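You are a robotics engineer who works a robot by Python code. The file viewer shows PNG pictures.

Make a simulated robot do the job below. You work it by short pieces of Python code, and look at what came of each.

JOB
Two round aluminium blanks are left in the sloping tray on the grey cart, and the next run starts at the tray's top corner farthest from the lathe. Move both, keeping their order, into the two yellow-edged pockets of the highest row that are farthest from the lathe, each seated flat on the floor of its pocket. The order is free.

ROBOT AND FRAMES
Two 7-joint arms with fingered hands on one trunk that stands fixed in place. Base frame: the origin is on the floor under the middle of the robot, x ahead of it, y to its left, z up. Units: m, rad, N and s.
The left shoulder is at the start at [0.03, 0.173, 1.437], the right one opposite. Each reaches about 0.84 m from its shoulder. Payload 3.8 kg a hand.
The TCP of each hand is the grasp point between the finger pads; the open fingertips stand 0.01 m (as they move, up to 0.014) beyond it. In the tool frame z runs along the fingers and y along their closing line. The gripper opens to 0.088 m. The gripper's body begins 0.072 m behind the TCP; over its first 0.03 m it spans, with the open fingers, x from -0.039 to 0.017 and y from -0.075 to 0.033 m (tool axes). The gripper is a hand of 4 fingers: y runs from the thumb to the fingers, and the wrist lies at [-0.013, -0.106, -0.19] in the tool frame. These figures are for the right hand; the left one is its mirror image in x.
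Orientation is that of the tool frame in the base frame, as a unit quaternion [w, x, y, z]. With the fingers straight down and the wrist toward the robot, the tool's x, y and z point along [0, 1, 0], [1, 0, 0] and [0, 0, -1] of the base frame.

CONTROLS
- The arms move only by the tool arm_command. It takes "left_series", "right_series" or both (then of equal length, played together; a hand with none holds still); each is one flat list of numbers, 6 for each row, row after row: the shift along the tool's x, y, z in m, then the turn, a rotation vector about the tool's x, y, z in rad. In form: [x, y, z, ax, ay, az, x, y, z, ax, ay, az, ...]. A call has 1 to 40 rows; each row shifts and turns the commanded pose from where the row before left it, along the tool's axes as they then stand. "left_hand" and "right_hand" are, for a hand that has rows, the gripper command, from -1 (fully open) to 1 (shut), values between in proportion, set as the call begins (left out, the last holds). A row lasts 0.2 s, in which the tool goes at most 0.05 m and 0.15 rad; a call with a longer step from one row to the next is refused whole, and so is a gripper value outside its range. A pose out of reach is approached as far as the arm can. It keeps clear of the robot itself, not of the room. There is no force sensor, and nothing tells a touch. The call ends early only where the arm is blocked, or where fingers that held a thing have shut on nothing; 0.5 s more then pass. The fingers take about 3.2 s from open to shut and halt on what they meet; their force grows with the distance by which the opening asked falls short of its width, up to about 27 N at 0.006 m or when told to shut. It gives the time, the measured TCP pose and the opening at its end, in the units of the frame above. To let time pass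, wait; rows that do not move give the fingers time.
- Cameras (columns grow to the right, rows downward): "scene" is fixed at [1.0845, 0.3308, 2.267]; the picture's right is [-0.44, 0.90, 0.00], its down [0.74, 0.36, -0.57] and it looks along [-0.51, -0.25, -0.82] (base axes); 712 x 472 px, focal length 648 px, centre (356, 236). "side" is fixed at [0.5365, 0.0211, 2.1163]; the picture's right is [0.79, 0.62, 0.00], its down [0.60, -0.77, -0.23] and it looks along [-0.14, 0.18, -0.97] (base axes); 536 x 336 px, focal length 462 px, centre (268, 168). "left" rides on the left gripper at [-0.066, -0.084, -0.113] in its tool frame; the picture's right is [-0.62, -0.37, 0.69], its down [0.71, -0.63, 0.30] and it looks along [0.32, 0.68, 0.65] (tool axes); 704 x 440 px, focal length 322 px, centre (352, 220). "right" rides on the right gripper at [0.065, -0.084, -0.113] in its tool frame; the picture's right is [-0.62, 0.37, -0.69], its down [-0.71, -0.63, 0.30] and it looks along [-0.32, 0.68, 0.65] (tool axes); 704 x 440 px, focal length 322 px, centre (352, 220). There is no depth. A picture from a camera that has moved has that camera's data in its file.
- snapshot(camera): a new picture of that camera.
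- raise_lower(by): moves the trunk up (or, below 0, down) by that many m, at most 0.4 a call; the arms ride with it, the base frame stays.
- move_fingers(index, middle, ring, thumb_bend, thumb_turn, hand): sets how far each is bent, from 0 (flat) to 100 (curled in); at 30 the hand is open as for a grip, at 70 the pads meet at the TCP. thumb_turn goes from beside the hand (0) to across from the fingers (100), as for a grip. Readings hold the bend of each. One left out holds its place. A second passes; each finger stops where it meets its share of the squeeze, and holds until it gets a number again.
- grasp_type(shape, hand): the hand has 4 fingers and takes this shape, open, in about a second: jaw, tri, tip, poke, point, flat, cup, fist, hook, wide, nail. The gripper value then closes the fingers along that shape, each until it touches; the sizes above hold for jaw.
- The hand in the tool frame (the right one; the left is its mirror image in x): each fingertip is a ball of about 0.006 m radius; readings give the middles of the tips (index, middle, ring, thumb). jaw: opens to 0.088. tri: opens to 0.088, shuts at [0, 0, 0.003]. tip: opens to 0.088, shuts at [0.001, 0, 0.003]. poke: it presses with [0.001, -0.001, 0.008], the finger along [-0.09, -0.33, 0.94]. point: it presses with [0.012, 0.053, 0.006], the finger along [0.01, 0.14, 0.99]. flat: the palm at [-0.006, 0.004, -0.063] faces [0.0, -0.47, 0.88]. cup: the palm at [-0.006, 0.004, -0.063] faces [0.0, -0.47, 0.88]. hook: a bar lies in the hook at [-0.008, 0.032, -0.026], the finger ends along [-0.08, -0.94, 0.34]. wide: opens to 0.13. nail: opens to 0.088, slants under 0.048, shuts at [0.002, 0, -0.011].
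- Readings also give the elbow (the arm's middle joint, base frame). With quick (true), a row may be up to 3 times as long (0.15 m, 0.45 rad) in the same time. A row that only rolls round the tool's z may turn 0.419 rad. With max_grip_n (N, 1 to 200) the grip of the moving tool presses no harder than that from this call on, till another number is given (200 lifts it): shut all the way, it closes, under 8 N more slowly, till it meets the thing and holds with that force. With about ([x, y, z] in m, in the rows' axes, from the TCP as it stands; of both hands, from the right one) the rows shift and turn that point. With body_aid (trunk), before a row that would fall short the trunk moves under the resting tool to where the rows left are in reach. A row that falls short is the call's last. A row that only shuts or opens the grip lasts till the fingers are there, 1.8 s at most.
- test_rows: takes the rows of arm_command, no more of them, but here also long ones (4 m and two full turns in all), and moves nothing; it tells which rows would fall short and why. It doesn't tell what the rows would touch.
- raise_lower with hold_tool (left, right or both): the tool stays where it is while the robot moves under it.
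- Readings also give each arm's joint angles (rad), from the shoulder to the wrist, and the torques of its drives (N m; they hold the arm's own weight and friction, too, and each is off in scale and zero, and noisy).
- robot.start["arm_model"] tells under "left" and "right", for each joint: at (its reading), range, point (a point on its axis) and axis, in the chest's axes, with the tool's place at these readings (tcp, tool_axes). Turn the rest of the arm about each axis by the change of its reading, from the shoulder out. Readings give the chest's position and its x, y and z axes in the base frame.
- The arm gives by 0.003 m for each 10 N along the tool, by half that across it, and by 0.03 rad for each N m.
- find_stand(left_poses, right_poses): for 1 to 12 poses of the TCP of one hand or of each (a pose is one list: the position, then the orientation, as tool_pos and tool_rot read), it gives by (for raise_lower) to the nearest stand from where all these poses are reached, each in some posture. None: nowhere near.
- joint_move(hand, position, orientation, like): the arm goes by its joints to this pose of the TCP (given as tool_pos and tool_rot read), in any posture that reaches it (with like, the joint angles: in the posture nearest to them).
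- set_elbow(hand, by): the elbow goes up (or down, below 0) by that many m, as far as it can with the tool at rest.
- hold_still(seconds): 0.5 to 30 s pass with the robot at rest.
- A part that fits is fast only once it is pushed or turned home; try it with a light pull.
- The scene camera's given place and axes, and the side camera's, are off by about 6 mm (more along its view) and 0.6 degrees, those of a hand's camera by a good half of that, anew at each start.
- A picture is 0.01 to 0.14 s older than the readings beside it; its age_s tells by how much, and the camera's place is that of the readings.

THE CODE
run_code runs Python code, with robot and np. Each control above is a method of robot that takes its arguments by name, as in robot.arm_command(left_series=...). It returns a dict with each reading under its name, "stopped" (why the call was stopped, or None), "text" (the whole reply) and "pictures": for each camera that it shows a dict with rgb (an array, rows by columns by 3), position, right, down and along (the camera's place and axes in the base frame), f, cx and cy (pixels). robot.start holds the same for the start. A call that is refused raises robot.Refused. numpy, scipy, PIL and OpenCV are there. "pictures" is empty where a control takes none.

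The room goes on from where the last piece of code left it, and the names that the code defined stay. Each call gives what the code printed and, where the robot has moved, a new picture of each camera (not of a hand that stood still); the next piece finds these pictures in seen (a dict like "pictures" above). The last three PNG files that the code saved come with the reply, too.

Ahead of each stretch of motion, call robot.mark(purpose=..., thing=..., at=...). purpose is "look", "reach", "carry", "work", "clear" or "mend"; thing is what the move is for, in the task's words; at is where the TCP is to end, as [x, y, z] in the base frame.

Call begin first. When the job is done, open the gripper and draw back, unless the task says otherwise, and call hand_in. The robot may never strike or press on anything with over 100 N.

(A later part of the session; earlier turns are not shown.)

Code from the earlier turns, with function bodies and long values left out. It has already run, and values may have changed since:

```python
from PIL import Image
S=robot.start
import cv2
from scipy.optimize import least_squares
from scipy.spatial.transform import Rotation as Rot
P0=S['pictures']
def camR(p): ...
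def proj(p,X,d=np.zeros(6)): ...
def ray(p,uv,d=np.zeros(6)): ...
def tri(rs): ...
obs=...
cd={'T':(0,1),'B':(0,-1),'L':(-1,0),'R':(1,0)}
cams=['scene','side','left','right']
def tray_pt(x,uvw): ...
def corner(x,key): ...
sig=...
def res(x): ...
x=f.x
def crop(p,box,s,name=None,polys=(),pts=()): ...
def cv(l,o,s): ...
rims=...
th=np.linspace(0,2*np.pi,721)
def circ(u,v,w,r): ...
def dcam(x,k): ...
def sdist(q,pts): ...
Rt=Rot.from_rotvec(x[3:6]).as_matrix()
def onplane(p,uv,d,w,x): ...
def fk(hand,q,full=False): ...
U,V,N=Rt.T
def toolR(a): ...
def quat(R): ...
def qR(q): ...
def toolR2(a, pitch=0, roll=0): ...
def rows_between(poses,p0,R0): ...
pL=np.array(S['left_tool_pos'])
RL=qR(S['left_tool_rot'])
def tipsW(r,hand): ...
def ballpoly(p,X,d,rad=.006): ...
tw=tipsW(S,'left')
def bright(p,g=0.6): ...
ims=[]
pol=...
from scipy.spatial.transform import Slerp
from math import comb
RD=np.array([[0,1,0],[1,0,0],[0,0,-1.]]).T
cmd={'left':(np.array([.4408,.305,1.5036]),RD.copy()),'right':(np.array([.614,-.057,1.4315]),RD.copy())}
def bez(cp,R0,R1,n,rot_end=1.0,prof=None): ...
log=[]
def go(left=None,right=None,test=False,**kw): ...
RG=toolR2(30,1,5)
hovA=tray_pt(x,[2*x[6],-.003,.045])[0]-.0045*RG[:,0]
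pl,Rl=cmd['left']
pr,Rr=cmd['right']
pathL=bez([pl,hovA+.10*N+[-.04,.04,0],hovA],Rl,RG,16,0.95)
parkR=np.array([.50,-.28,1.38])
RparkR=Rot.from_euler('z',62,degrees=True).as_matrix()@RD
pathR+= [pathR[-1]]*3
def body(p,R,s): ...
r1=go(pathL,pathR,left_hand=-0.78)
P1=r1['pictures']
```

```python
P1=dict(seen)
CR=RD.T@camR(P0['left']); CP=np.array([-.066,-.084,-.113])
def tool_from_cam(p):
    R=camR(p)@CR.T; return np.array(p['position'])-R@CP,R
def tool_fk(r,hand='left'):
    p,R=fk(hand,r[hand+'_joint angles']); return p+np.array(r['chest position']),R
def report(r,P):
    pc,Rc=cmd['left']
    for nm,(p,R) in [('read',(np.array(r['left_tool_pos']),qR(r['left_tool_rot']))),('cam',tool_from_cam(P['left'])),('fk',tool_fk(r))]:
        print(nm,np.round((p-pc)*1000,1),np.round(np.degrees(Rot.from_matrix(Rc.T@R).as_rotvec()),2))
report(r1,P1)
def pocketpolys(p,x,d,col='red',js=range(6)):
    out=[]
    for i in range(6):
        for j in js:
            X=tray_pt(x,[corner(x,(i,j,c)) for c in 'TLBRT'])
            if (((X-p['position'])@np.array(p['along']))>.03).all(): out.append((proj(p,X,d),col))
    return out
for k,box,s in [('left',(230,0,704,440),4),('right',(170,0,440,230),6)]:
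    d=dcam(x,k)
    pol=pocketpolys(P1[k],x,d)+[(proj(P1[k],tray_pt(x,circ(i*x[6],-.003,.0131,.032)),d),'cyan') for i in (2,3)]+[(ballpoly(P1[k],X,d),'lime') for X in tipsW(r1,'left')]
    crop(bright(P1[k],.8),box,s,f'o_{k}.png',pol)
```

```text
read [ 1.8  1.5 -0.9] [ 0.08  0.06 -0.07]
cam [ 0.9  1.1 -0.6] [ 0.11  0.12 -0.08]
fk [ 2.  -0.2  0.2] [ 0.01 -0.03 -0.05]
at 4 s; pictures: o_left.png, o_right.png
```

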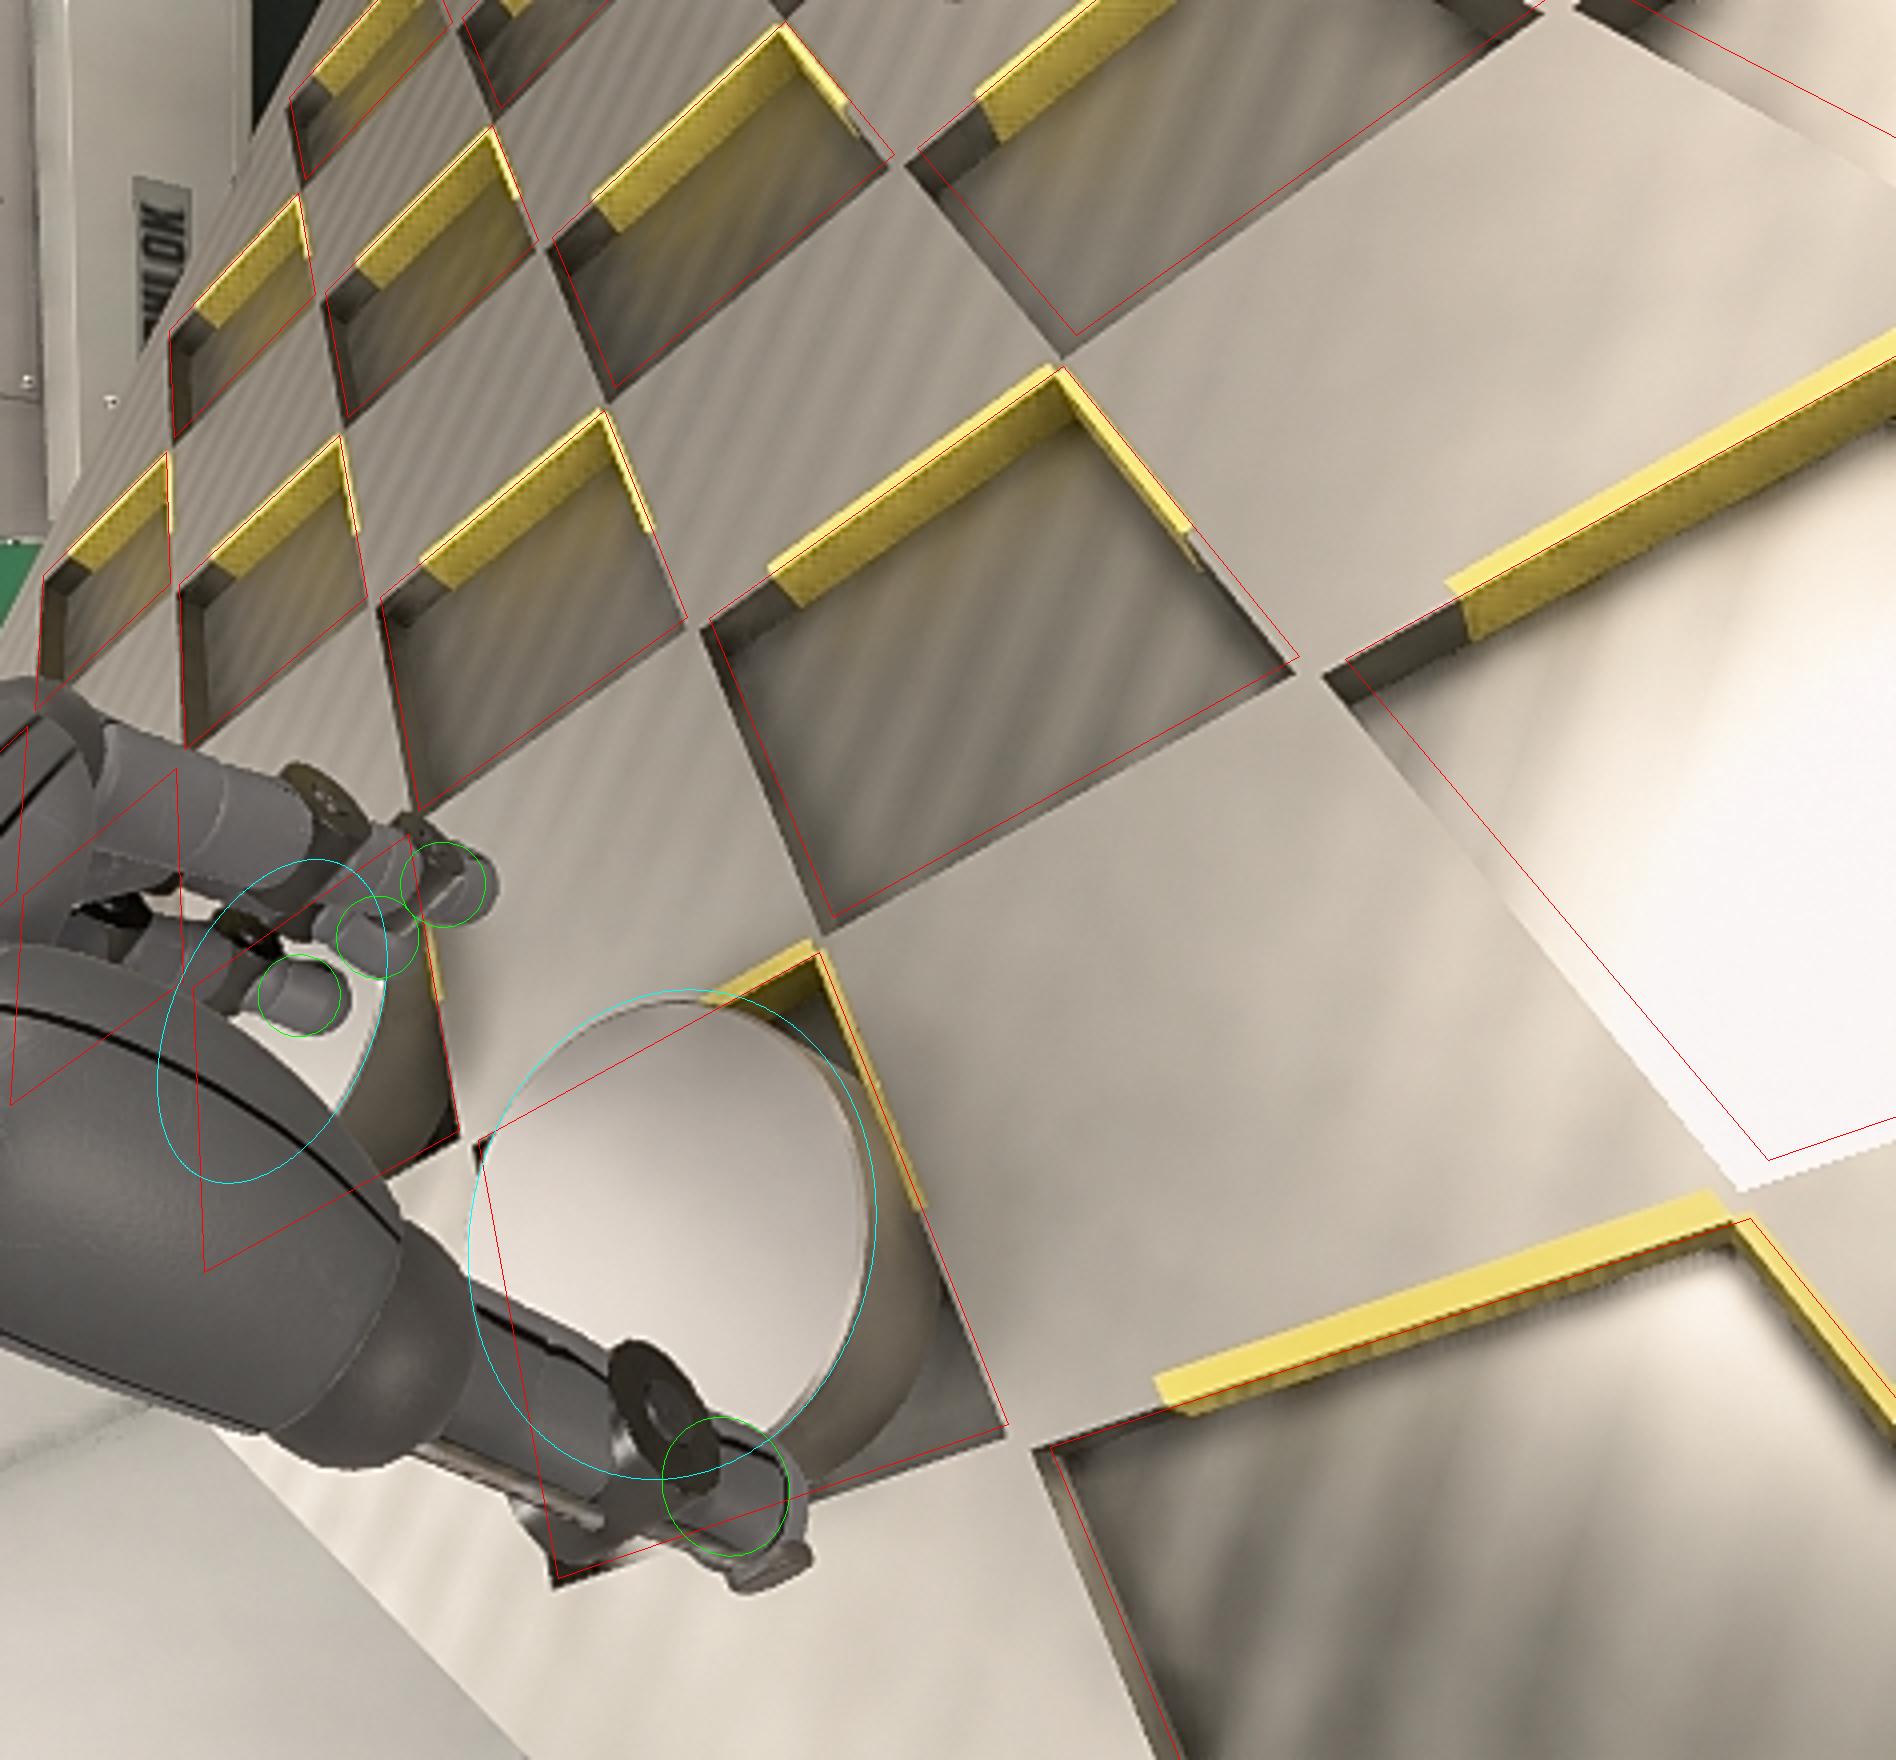

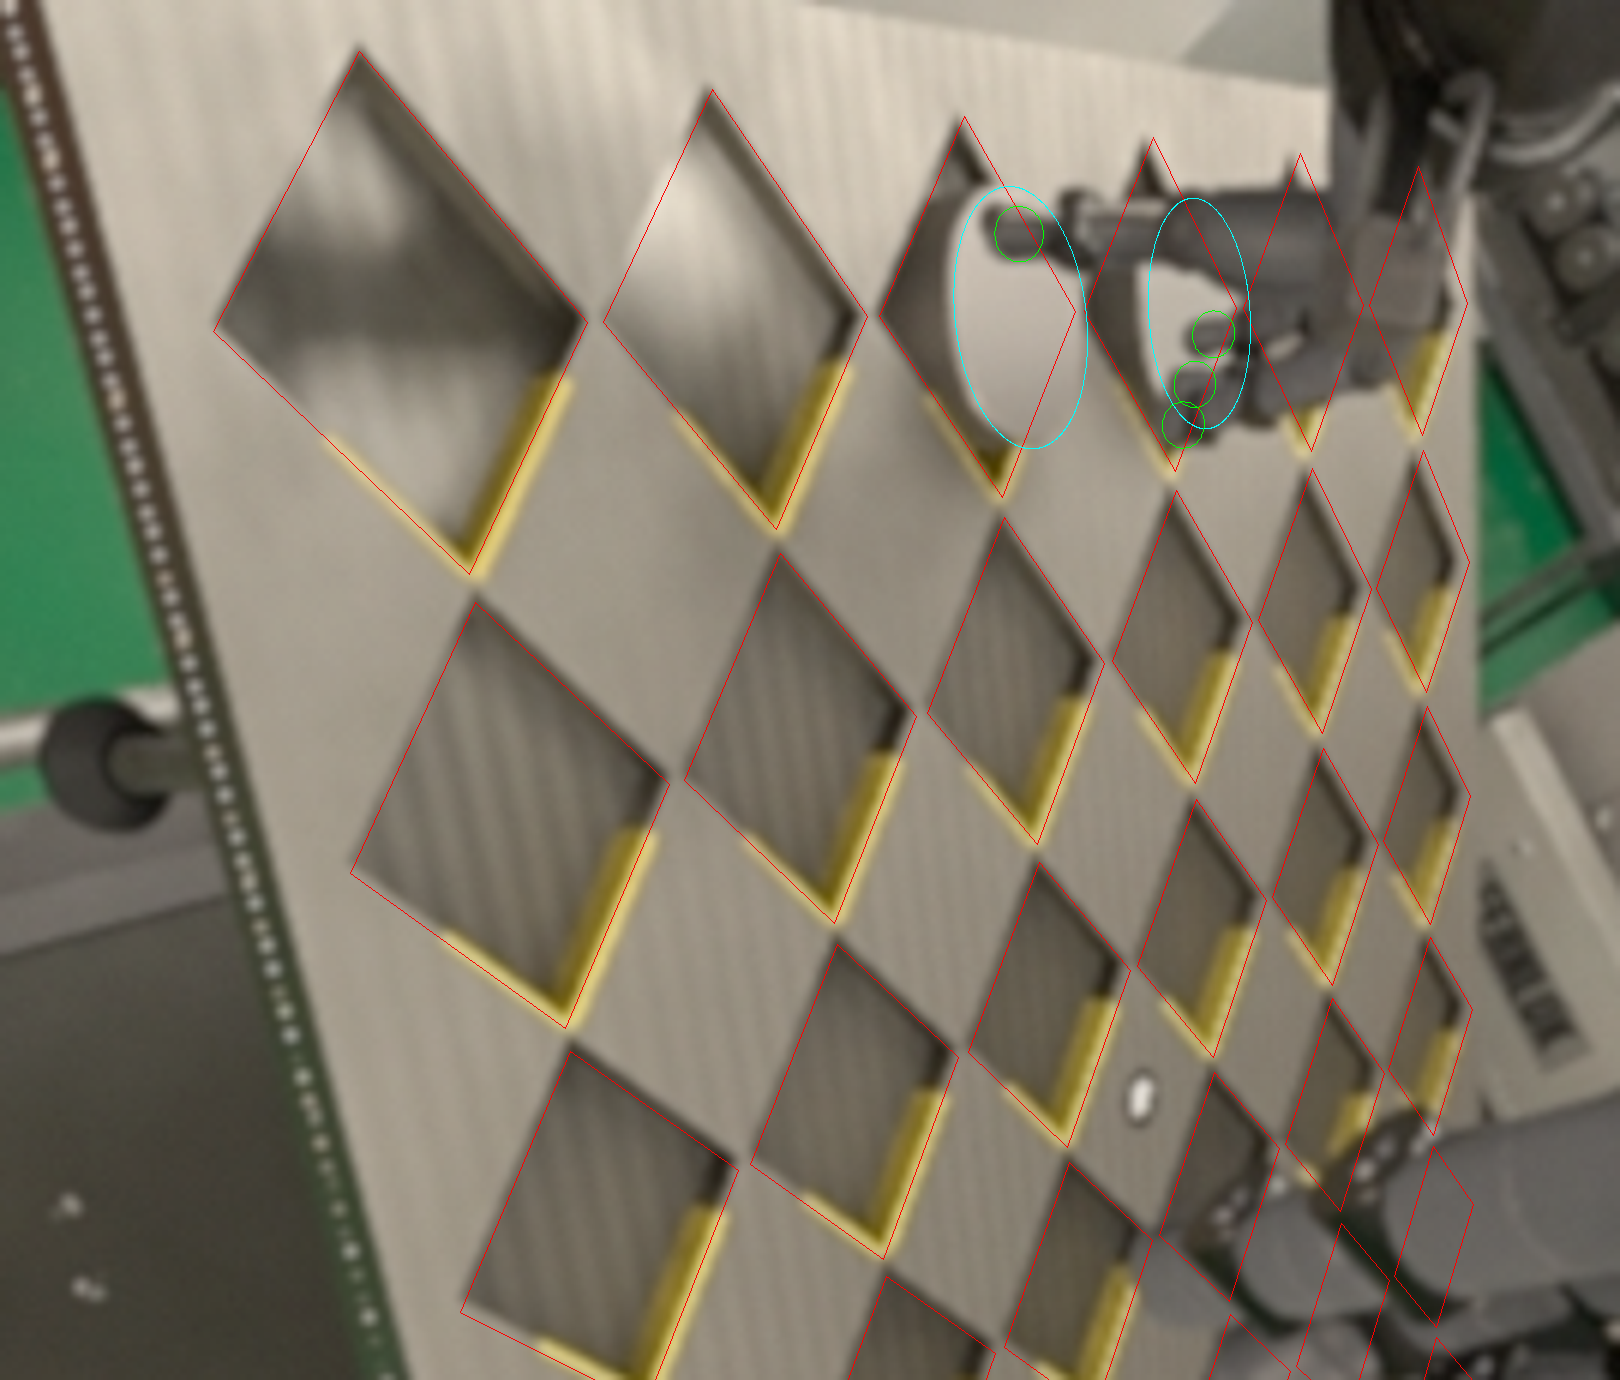

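```python
from scipy.ndimage import map_coordinates, gaussian_filter
def handmask(k):
    m=np.zeros((440,704),np.uint8)
    poly=np.array([(0,250),(140,195),(240,160),(330,180),(385,215),(370,255),(345,305),(420,335),(450,385),(420,420),(300,380),(210,340),(150,440),(0,440)])
    if k=='right': poly[:,0]=704-poly[:,0]
    cv2.fillPoly(m,[poly],1); return m
HM={k:handmask(k) for k in ('left','right')}
def edges(p,k,x,d,excl=(),rng=4,thr=6,blanks=(2,3)):
    g=gaussian_filter(p['rgb'].astype(float).mean(2),.6); H,W=g.shape
    m=HM[k].copy() if k in HM else np.zeros((H,W),np.uint8)
    for i in blanks:
        X=tray_pt(x,np.r_[circ(i*x[6],-.003,.0135,.034),circ(i*x[6],-.003,0,.036)])
        if (((X-p['position'])@np.array(p['along']))>.03).all():
            cv2.fillConvexPoly(m,cv2.convexHull(proj(p,X,d).astype(np.int32)),1)
    for e in excl: cv2.fillPoly(m,[np.array(e,np.int32)],1)
    out=[]
    for i in range(6):
      for j in range(6):
        for a,b in (('T','L'),('T','R')):
            X=tray_pt(x,[corner(x,(i,j,a)),corner(x,(i,j,b)),[i*x[6],-j*x[7],0]])
            if not (((X-p['position'])@np.array(p['along']))>.02).all(): continue
            A,B,C=proj(p,X,d); Ln=np.linalg.norm(B-A); t=(B-A)/Ln; n=np.array([-t[1],t[0]]); n*=np.sign(n@(A-C))
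            if abs(n@(A-C))<6: continue
            for s in np.linspace(.12,.88,int(np.clip(Ln/8,3,10))):
                q=A+s*(B-A)
                if not(6<q[0]<W-6 and 6<q[1]<H-6) or m[int(q[1]),int(q[0])]: continue
                o=np.arange(-rng,rng+.01,.1); pts=q+np.outer(o,n)
                gr=map_coordinates(g,(pts+.5*n-.5).T[::-1],order=3,prefilter=False)-map_coordinates(g,(pts-.5*n-.5).T[::-1],order=3,prefilter=False)
                ii=np.argmax(gr)
                if gr[ii]>thr and 0<ii<len(o)-1 and gr[ii]>=-gr.min()*.8: out.append((i,j,cd[a],cd[b],pts[ii]))
    return dict(ij=np.array([o[:2] for o in out]),a=np.array([o[2] for o in out]),b=np.array([o[3] for o in out]),q=np.array([o[4] for o in out]))
def eres(p,E,x,d):
    c=E['ij']*[x[6],-x[7]]; z=np.zeros((len(c),1))
    A=proj(p,tray_pt(x,np.c_[c+E['a']*x[8],z]),d); B=proj(p,tray_pt(x,np.c_[c+E['b']*x[8],z]),d)
    t=B-A; t/=np.linalg.norm(t,axis=1)[:,None]; e=E['q']-A; return e[:,0]*t[:,1]-e[:,1]*t[:,0]
man1={(2,1,'T'):(824,935),(2,1,'R'):(700,629),(2,1,'L'):(1298,674),(1,1,'R'):(1321,676),(1,1,'T'):(1741,1194),(2,2,'T'):(1062,359),(2,2,'R'):(903,164),(2,2,'L'):(1546,13),(2,0,'L'):(1007,1437),(1,0,'R'):(1031,1449),(2,0,'T'):(553,1590),(2,0,'R'):(472,1145),(3,0,'L'):(461,1137),(3,1,'L'):(687,629),(3,1,'R'):(376,604),(3,2,'T'):(609,404),(3,2,'L'):(889,168),(3,2,'R'):(547,249)}
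views=[dict(k=k,p=P0[k],c={a:np.array(b)/obs[k][0] for a,b in obs[k][1].items()},cs=1.0) for k in cams]
views+=[dict(k='left',p=P1['left'],c={a:cv(b,(230,0),4) for a,b in man1.items()},cs=.4),dict(k='right',p=P1['right'],c={},cs=1)]
# fingertip centres seen in the left camera (tool frame, pixel)
ptool=dict(position=CP,right=CR[:,0],down=CR[:,1],along=CR[:,2],f=322.1,cx=352,cy=220)
tipobs=list(zip(S['left_fingertips'],[cv((880,440),(250,170),10),cv((742,598),(250,170),10),cv((565,742),(250,170),10),cv((797,630),(340,320),10)]))
def dv(x,n):
    v=views[n]; return dcam(x,v['k'])+(x[33+6*n:39+6*n] if v['k'] in HM else 0)
def res2(x):
    r=[]
    for n,v in enumerate(views):
        d=dv(x,n)
        if v['c']: r.append(((proj(v['p'],tray_pt(x,np.array([corner(x,key) for key in v['c']])),d)-np.array(list(v['c'].values())))/v['cs']).ravel())
        if 'E' in v:
            e=eres(v['p'],v['E'],x,d)/.4; r.append(np.sign(e)*np.sqrt(np.log1p(e**2)))
        r.append(x[33+6*n:39+6*n]/np.array([.0007]*3+[.0015]*3))
    for k in cams: r.append(dcam(x,k)/sig[k])
    r.append(((proj(ptool,np.array([a for a,b in tipobs]),dcam(x,'left'))-np.array([b for a,b in tipobs]))/2.5).ravel())
    return np.concatenate(r)
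x=np.r_[x[:33],np.zeros(6*len(views))]
x=least_squares(res2,x,x_scale=.001).x
for it in range(2):
    for n,v in enumerate(views):
        v['E']=edges(v['p'],v['k'],x,dv(x,n),rng=2.5,excl=[[(335,0),(450,0),(450,80),(335,80)]] if n==5 else [])
    f=least_squares(res2,x,x_scale=.001); x=f.x
def summ():
    print(np.round(x[:9],4),Rot.from_rotvec(x[3:6]).as_euler('ZYX',degrees=True)); print(np.round(x[9:].reshape(-1,6)*1000,1))
    print([ (len(v['E']['q']),round(np.median(np.abs(eres(v['p'],v['E'],x,dv(x,n)))),2)) for n,v in enumerate(views)])
    print(np.round(np.sqrt(np.diag(np.linalg.inv(f.jac.T@f.jac)))[:9]*1000,2))
summ()
rimA=cv([(680,1000),(760,1018),(820,1070),(858,1140),(872,1220),(862,1300),(830,1375),(790,1425),(620,1010),(560,1050),(500,1125),(472,1200)],(230,0),4)
for i in (2,3):
    def rb(b):
        r=[sdist(proj(P0[k],tray_pt(x,circ(*b)),dv(x,cams.index(k))),pts) for k,pts in rims[i].items()]
        if i==2: r.append(sdist(proj(P1['left'],tray_pt(x,circ(*b)),dv(x,4)),rimA))
        return np.concatenate(r)
    g=least_squares(rb,[i*x[6],0,.015,.029],x_scale=.001); print(i,np.round(g.x-[i*x[6],0,0,0],4),np.std(g.fun))
    if i==2: bA=g.x
    else: bB=g.x
d=dv(x,4)
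pol=pocketpolys(P1['left'],x,d)+[(proj(P1['left'],tray_pt(x,circ(bA[0],bA[1],w,bA[3])),d),'cyan') for w in (bA[2],-.01)]+[(ballpoly(ptool,np.array(X),dcam(x,'left')),'lime') for X in r1['left_fingertips']]
crop(bright(P1['left'],.8),(280,140,580,420),6,'o_left.png',pol)
```

```text
[0.4703 0.0279 1.2092 0.4802 0.1997 0.769  0.0983 0.0982 0.0477] [4.50589197e+01 2.54003470e-02 2.90464643e+01]
[[ -0.9   0.2  -0.9   1.8 -10.5   3. ]
 [ -2.3  -2.1  -4.5   3.8  -1.7  -3.7]
 [  0.8  -0.3  -1.4   3.4   2.8  -3. ]
 [ -1.5  -1.2  -4.8   1.7  -2.3   5. ]
 [ -0.    0.   -0.   -0.    0.   -0. ]
 [ -0.   -0.   -0.   -0.   -0.   -0. ]
 [ -0.    0.    0.4  -0.1   0.2   0.2]
 [ -0.3  -0.3  -0.2  -0.4  -0.9   0.4]
 [  0.2   0.1  -0.5   0.4   0.2  -0.6]
 [  0.1   0.2   0.    0.6   0.6   0.3]]
[(112, np.float64(0.1)), (77, np.float64(0.07)), (181, np.float64(0.1)), (213, np.float64(0.1)), (123, np.float64(0.1)), (151, np.float64(0.1))]
[0.72 0.88 1.09 1.52 1.48 1.64 0.17 0.18 0.1 ]
2 [-0.0004 -0.003   0.0132  0.032 ] 0.2609888274880437
3 [-0.0003 -0.0022  0.0135  0.0318] 0.2467742002967824
at 4 s; pictures: o_left.png
```

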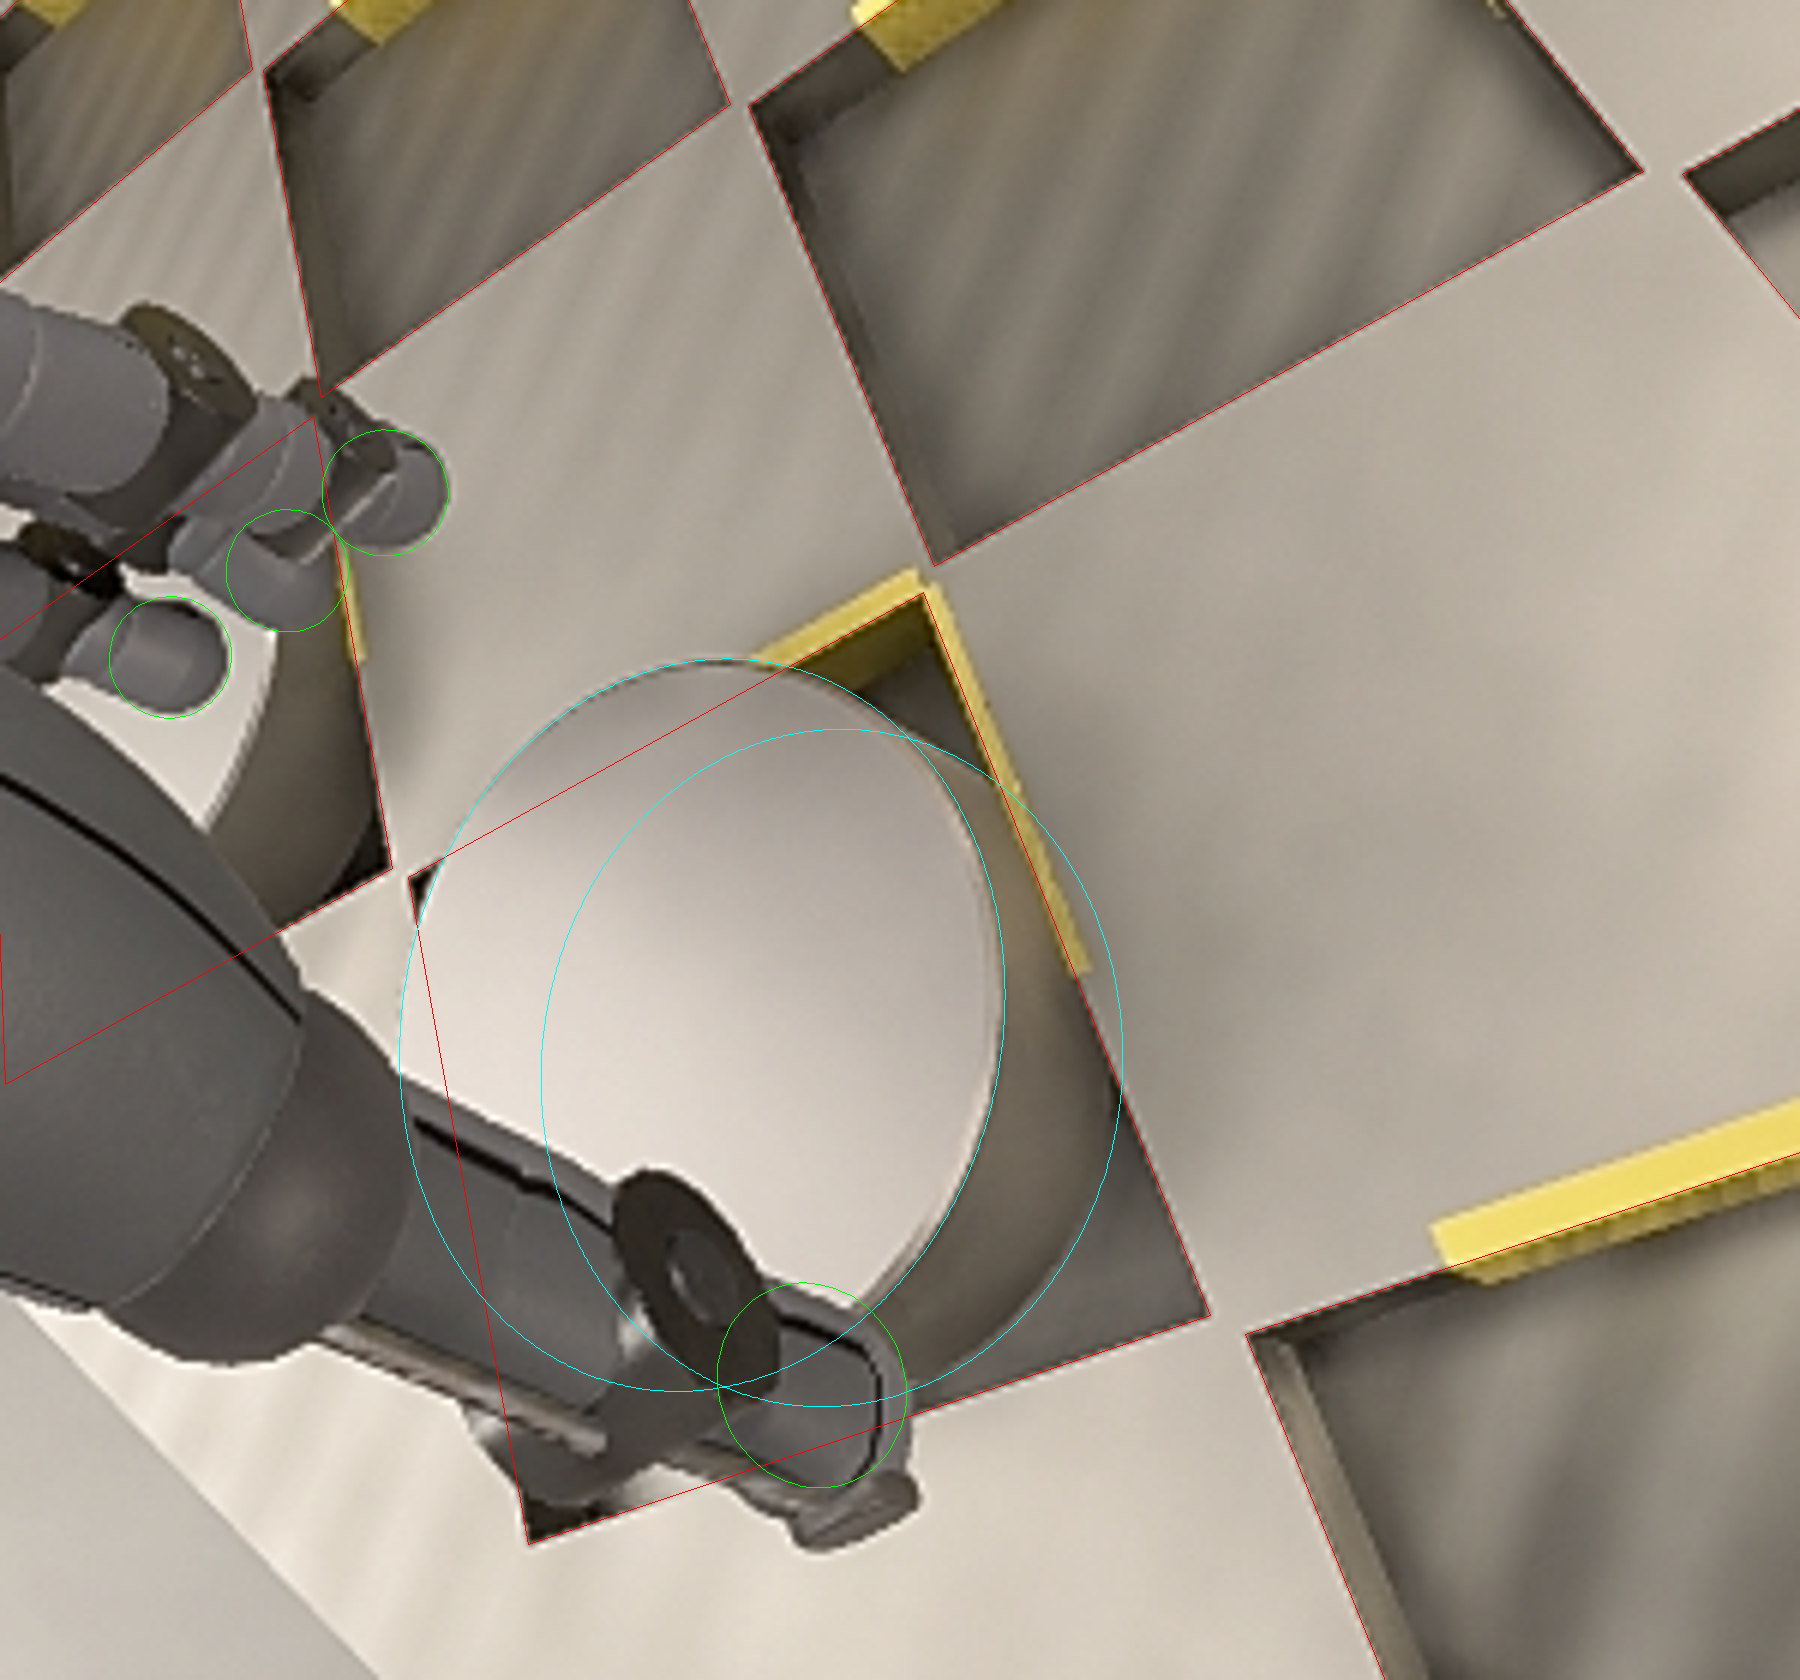

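```python
def upd():
    global Rt,U,V,N
    Rt=Rot.from_rotvec(x[3:6]).as_matrix(); U,V,N=Rt.T
upd()
def tool_view(p,e):
    R=camR(p); c=np.array(p['position'])+R@e[:3]; R=R@Rot.from_rotvec(e[3:]).as_matrix()@CR.T
    return c-R@CP,R
def T2(X): return (np.atleast_2d(X)-x[:3])@Rt
pt,Rtool=tool_view(P1['left'],x[33+24:39+24])
off=pt-cmd['left'][0]; print('true-cmd',np.round(off*1000,1))
RG=toolR2(30,0.5,8)
def grasp_pose(b,R,wc=.0075,c=(.003,0,.0055)): return tray_pt(x,[b[0],b[1],wc])[0]-R@np.array(c)
gA=grasp_pose(bA,RG)
tp=T2(gA+np.array(r1['left_fingertips'])@RG.T); print(np.round(tp,4),np.round(np.linalg.norm(tp[:,:2]-bA[:2],axis=1)-.038,4))
p0,R0=cmd['left']; print(T2(pt),T2(gA))
path=bez([p0,gA-off+.02*N,gA-off],R0,RG,6,0.5)
robot.mark(purpose="reach",thing="the aluminium blank farther from the lathe",at=[float(v) for v in gA])
r2=go(path)
```

```text
true-cmd [ 0.6  0.7 -0.5]
[[ 0.2288 -0.0304  0.0102]
 [ 0.2381 -0.0202  0.0088]
 [ 0.2453 -0.0077  0.0111]
 [ 0.1555  0.0166  0.0098]] [0.0045 0.0072 0.0112 0.0073]
[[ 0.19572857 -0.00948097  0.04307108]] [[ 0.19515714 -0.00487706  0.01336377]]
t: 5.2
left_tool_pos: [0.6155, 0.1597, 1.2169]
left_tool_rot: [-0.191, 0.591, 0.784, -0.007]
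left_opening: 0.0801
left_shape: jaw
left_bend: [35.0, 34.0, 35.0, 33.0, 98.0]
left_fingertips: [[-0.0047, 0.0419, 0.0042], [0.0088, 0.0448, 0.0038], [0.0228, 0.0448, -0.0005], [-0.0008, -0.0451, 0.0033]]
left_joint angles: [-0.178, 1.061, -0.099, 1.22, -0.951, 0.84, 0.916]
left_joint torques: [-7.28, -13.51, 0.67, -3.07, -0.25, -0.12, 0.07]
left_elbow: [0.3275, 0.171, 1.572]
right_tool_pos: [0.5001, -0.2799, 1.3797]
right_tool_rot: [0.002, 0.244, 0.97, 0.0]
right_opening: 0.0875
right_shape: jaw
right_bend: [30.0, 30.0, 30.0, 30.0, 97.0]
right_fingertips: [[0.0052, 0.0484, 0.0018], [-0.0082, 0.0501, 0.0024], [-0.0228, 0.0497, -0.0002], [-0.0005, -0.0501, 0.0011]]
right_joint angles: [0.707, 0.475, 0.532, 1.538, 0.072, 0.958, -1.421]
right_joint torques: [-4.24, -12.78, 4.68, -3.26, 0.58, -0.08, 0.03]
right_elbow: [0.1762, -0.3613, 1.6611]
left joints allow a turn about the tool's z of: [1.396, -0.873]
trunk travel left (down, up): [-0.443, 0.147]
chest position: [0.0011, -0.0003, 1.4372]
chest axes: [[1.0, 0.0, -0.0003], [0.0, 1.0, 0.0], [0.0003, 0.0, 1.0]]
stopped None cmd [0.6152 0.1578 1.2189] [-0.192  0.591  0.783 -0.006]
at 5 s; pictures: scene, left, side
```

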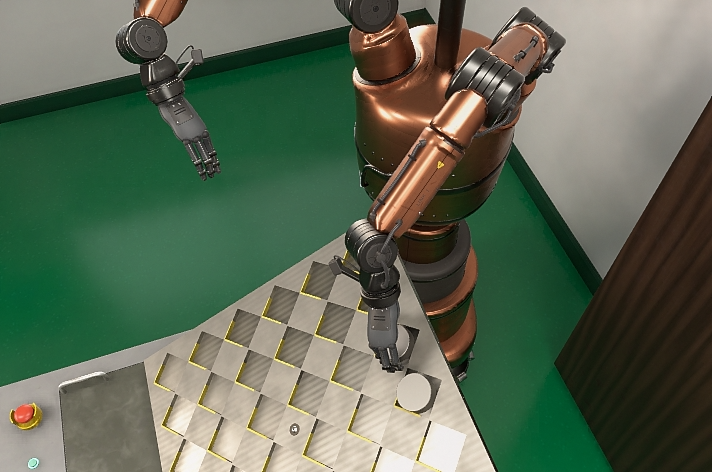

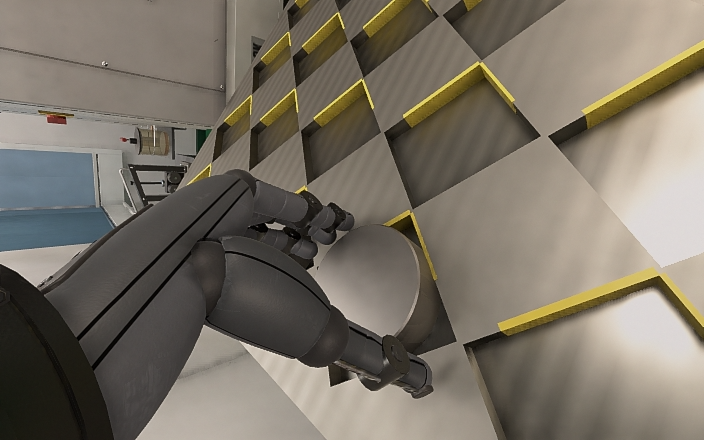

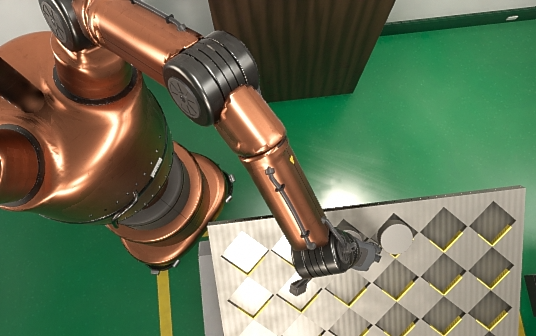

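```python
P2=dict(seen); report(r2,P2)
def locate(p,k='left',blanks=(2,3),excl=()):
    e=np.zeros(6)
    for rng in (6,3,2):
        E=edges(p,k,x,dcam(x,k)+e,rng=rng,blanks=blanks,excl=excl)
        def rr(e):
            a=eres(p,E,x,dcam(x,k)+e)/(rng/5); return np.r_[np.sign(a)*np.sqrt(np.log1p(a**2)),e/np.array([.002]*3+[.004]*3)]
        e=least_squares(rr,e,x_scale=.001).x
    print('edges',len(E['q']),'med',np.median(np.abs(eres(p,E,x,dcam(x,k)+e))).round(2),'e',np.round(e*1000,1))
    return e,E
e2,E2=locate(P2['left'])
pt,Rtool=tool_view(P2['left'],e2); print('true-cmd',np.round((pt-cmd['left'][0])*1000,1),T2(pt))
tp=T2(pt+np.array(r2['left_fingertips'])@Rtool.T); print(np.round(tp,4),np.round(np.linalg.norm(tp[:,:2]-bA[:2],axis=1)-.038,4))
pr2=robot.snapshot(camera='right')['pictures']['right']
d=dv(x,5)
crop(bright(pr2,.8),(295,5,395,105),12,'o_right.png',[(ballpoly(P1['right'],X,d),'lime') for X in tray_pt(x,tp)])
crop(bright(P2['left'],.8),(280,170,520,420),6,'o_left.png')
```

```text
read [ 0.3  1.9 -2. ] [ 0.07 -0.2  -0.01]
cam [ 0.   0.6 -1.6] [ 0.11 -0.21 -0.11]
fk [ 1.3 -0.4  0.1] [ 0.04 -0.14 -0.  ]
edges 118 med 0.09 e [-1.3 -0.3 -1.7  0.9 -1.4  1.9]
true-cmd [0.4 0.1 0.6] [[ 0.19459501 -0.00457168  0.01445767]]
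[[ 0.2283 -0.0301  0.0113]
 [ 0.2375 -0.0199  0.0098]
 [ 0.2447 -0.0074  0.0121]
 [ 0.1549  0.0169  0.011 ]] [0.0039 0.0065 0.0106 0.0079]
at 5 s; pictures: o_right.png, o_left.png
```

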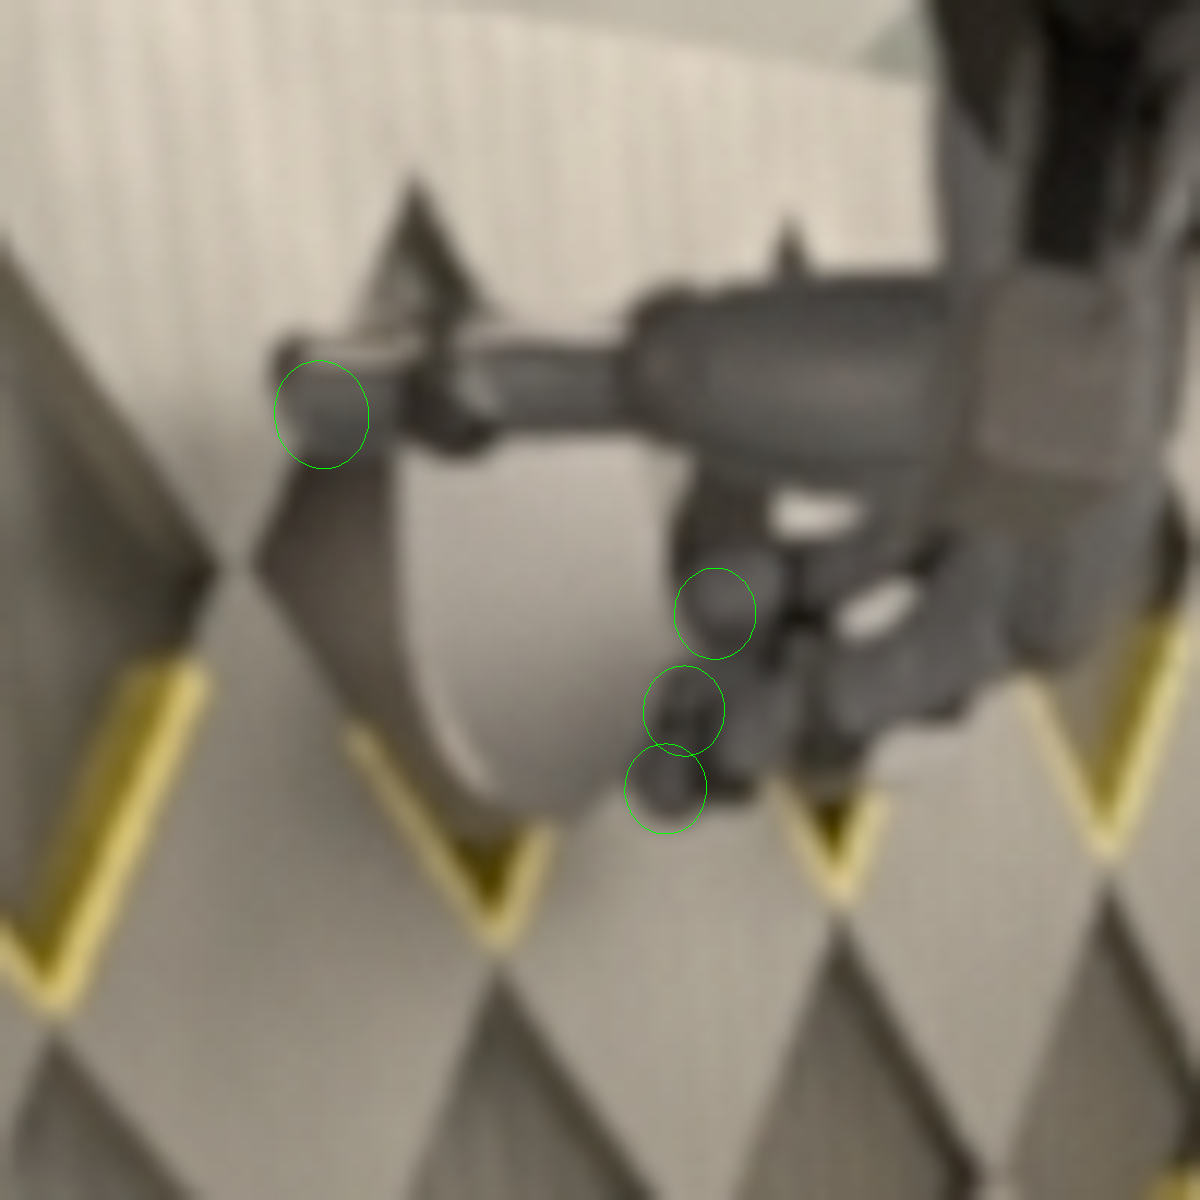

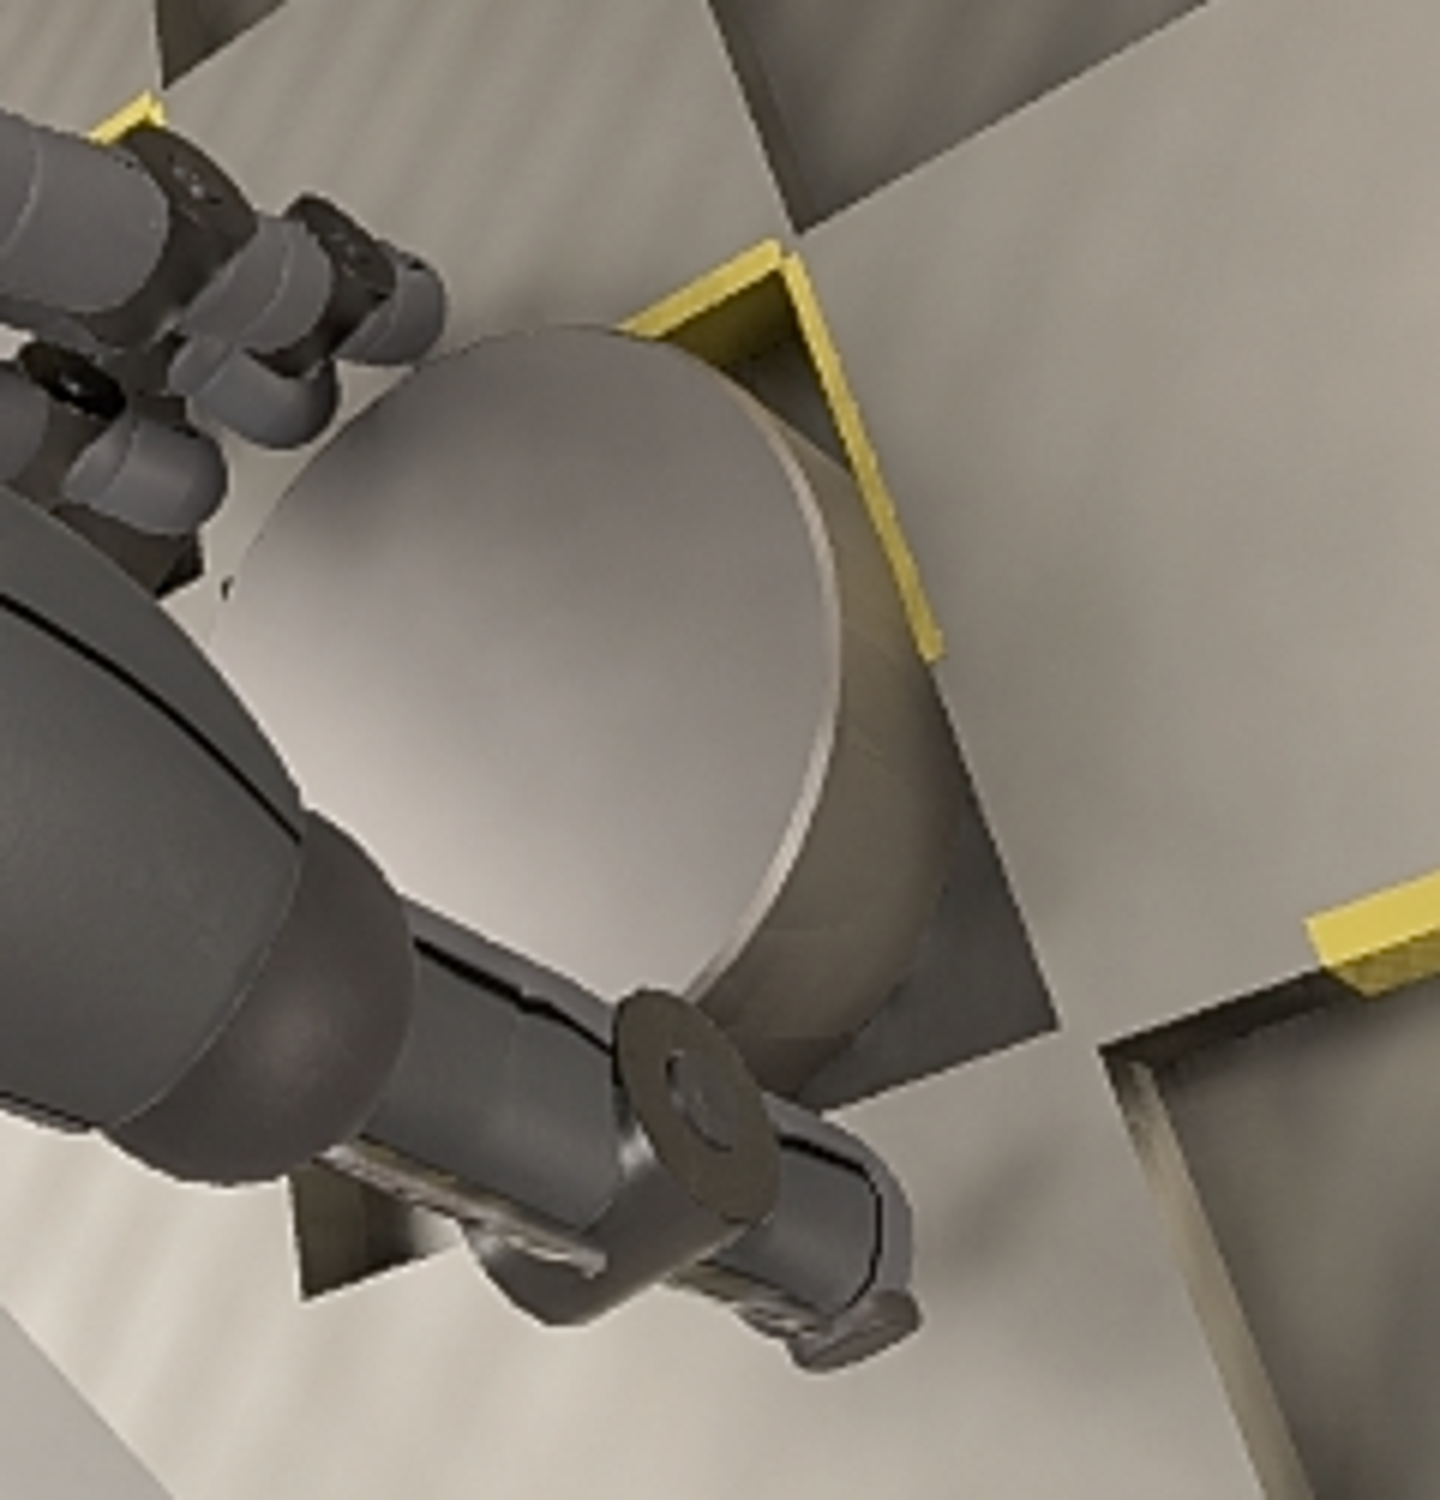

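```python
p0,R0=cmd['left']; g=p0-.0018*N+.001*R0[:,1]
robot.mark(purpose="reach",thing="the aluminium blank farther from the lathe",at=[float(v) for v in g])
r3=go([(g,R0)]*3,left_hand=1.0,max_grip_n=18)
```

```text
t: 6.4
left_tool_pos: [0.616, 0.1579, 1.2156]
left_tool_rot: [-0.192, 0.591, 0.783, -0.006]
left_opening: 0.066
left_shape: jaw
left_bend: [34.0, 42.0, 44.0, 43.0, 99.0]
left_fingertips: [[-0.0052, 0.0451, 0.0033], [0.0088, 0.0369, 0.0025], [0.023, 0.0348, -0.0001], [0.0002, -0.0347, 0.0034]]
left_joint angles: [-0.176, 1.065, -0.099, 1.218, -0.951, 0.838, 0.916]
left_joint torques: [-7.45, -14.53, 0.68, -3.16, -0.32, -0.23, 0.09]
left_elbow: [0.3253, 0.1708, 1.5682]
right_tool_pos: [0.4999, -0.2801, 1.3797]
right_tool_rot: [0.002, 0.244, 0.97, 0.0]
right_opening: 0.0875
right_shape: jaw
right_bend: [30.0, 30.0, 30.0, 30.0, 97.0]
right_fingertips: [[0.0052, 0.0484, 0.0018], [-0.0082, 0.0501, 0.0024], [-0.0228, 0.0497, -0.0002], [-0.0005, -0.0501, 0.0011]]
right_joint angles: [0.707, 0.475, 0.532, 1.538, 0.072, 0.958, -1.421]
right_joint torques: [-4.22, -12.93, 4.47, -3.24, 0.58, -0.06, 0.0]
right_elbow: [0.1762, -0.3613, 1.6611]
left joints allow a turn about the tool's z of: [1.396, -0.873]
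trunk travel left (down, up): [-0.443, 0.147]
chest position: [0.0009, -0.0005, 1.4372]
chest axes: [[1.0, 0.0, -0.0001], [0.0, 1.0, 0.0001], [0.0001, -0.0001, 1.0]]
stopped None cmd [0.6155 0.1587 1.2171] [-0.192  0.591  0.783 -0.006]
at 6 s; pictures: scene, left, side
```

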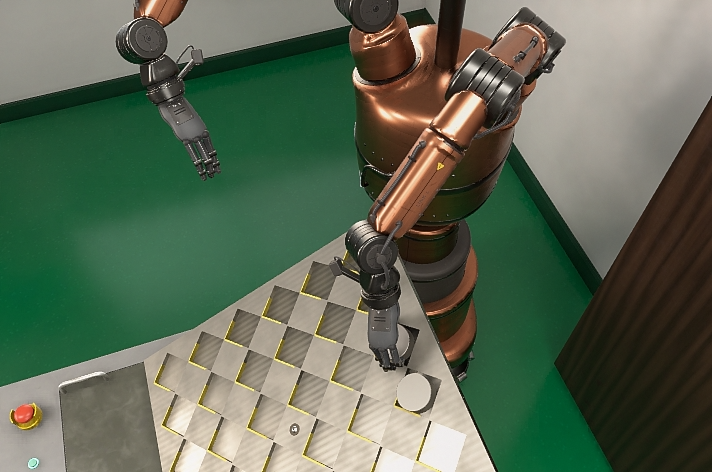

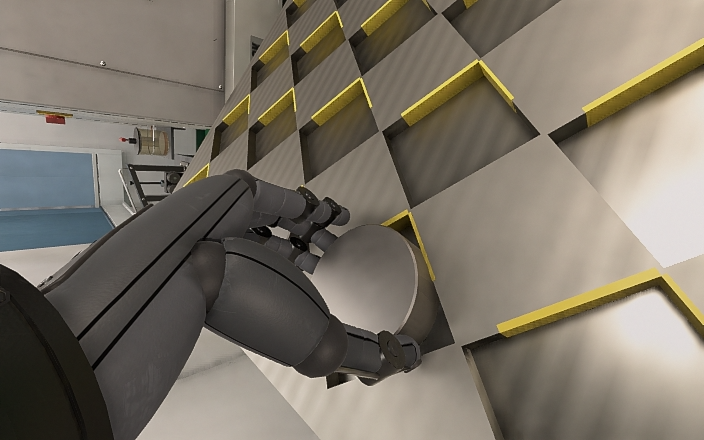

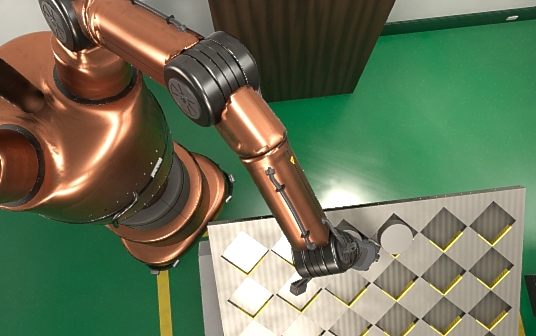

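```python
s3=robot.snapshot(camera='left'); print(s3['text'])
p3=s3['pictures']['left']
e3,_=locate(p3); pt,Rtool=tool_view(p3,e3); print('true-cmd',np.round((pt-cmd['left'][0])*1000,1),T2(pt))
ft=s3.get('left_fingertips',r3['left_fingertips'])
tp=T2(pt+np.array(ft)@Rtool.T); print(np.round(tp,4),np.round(np.linalg.norm(tp[:,:2]-bA[:2],axis=1)-.038,4))
d=dcam(x,'left')+e3
pol=[(proj(p3,tray_pt(x,circ(bA[0],bA[1],w,bA[3])),d),'cyan') for w in (bA[2],-.01)]+[(ballpoly(ptool,np.array(X),dcam(x,'left')),'lime') for X in ft]
crop(bright(p3,.7),(270,170,480,410),7,'o_left.png',pol)
pr3=robot.snapshot(camera='right')['pictures']['right']
crop(bright(pr3,.7),(295,5,395,105),10,'o_right.png')
```

```text
taken
edges 117 med 0.09 e [-1.3 -0.6  0.1  0.3 -0.4  0.4]
true-cmd [ 0.2 -0.2 -0.1] [[ 0.19517314 -0.00545537  0.01207045]]
[[ 0.2314 -0.0329  0.0099]
 [ 0.2313 -0.0167  0.0086]
 [ 0.2367 -0.0031  0.0092]
 [ 0.165   0.0116  0.0084]] [ 0.0081 -0.0004  0.0024 -0.0034]
at 6 s; pictures: o_left.png, o_right.png
```

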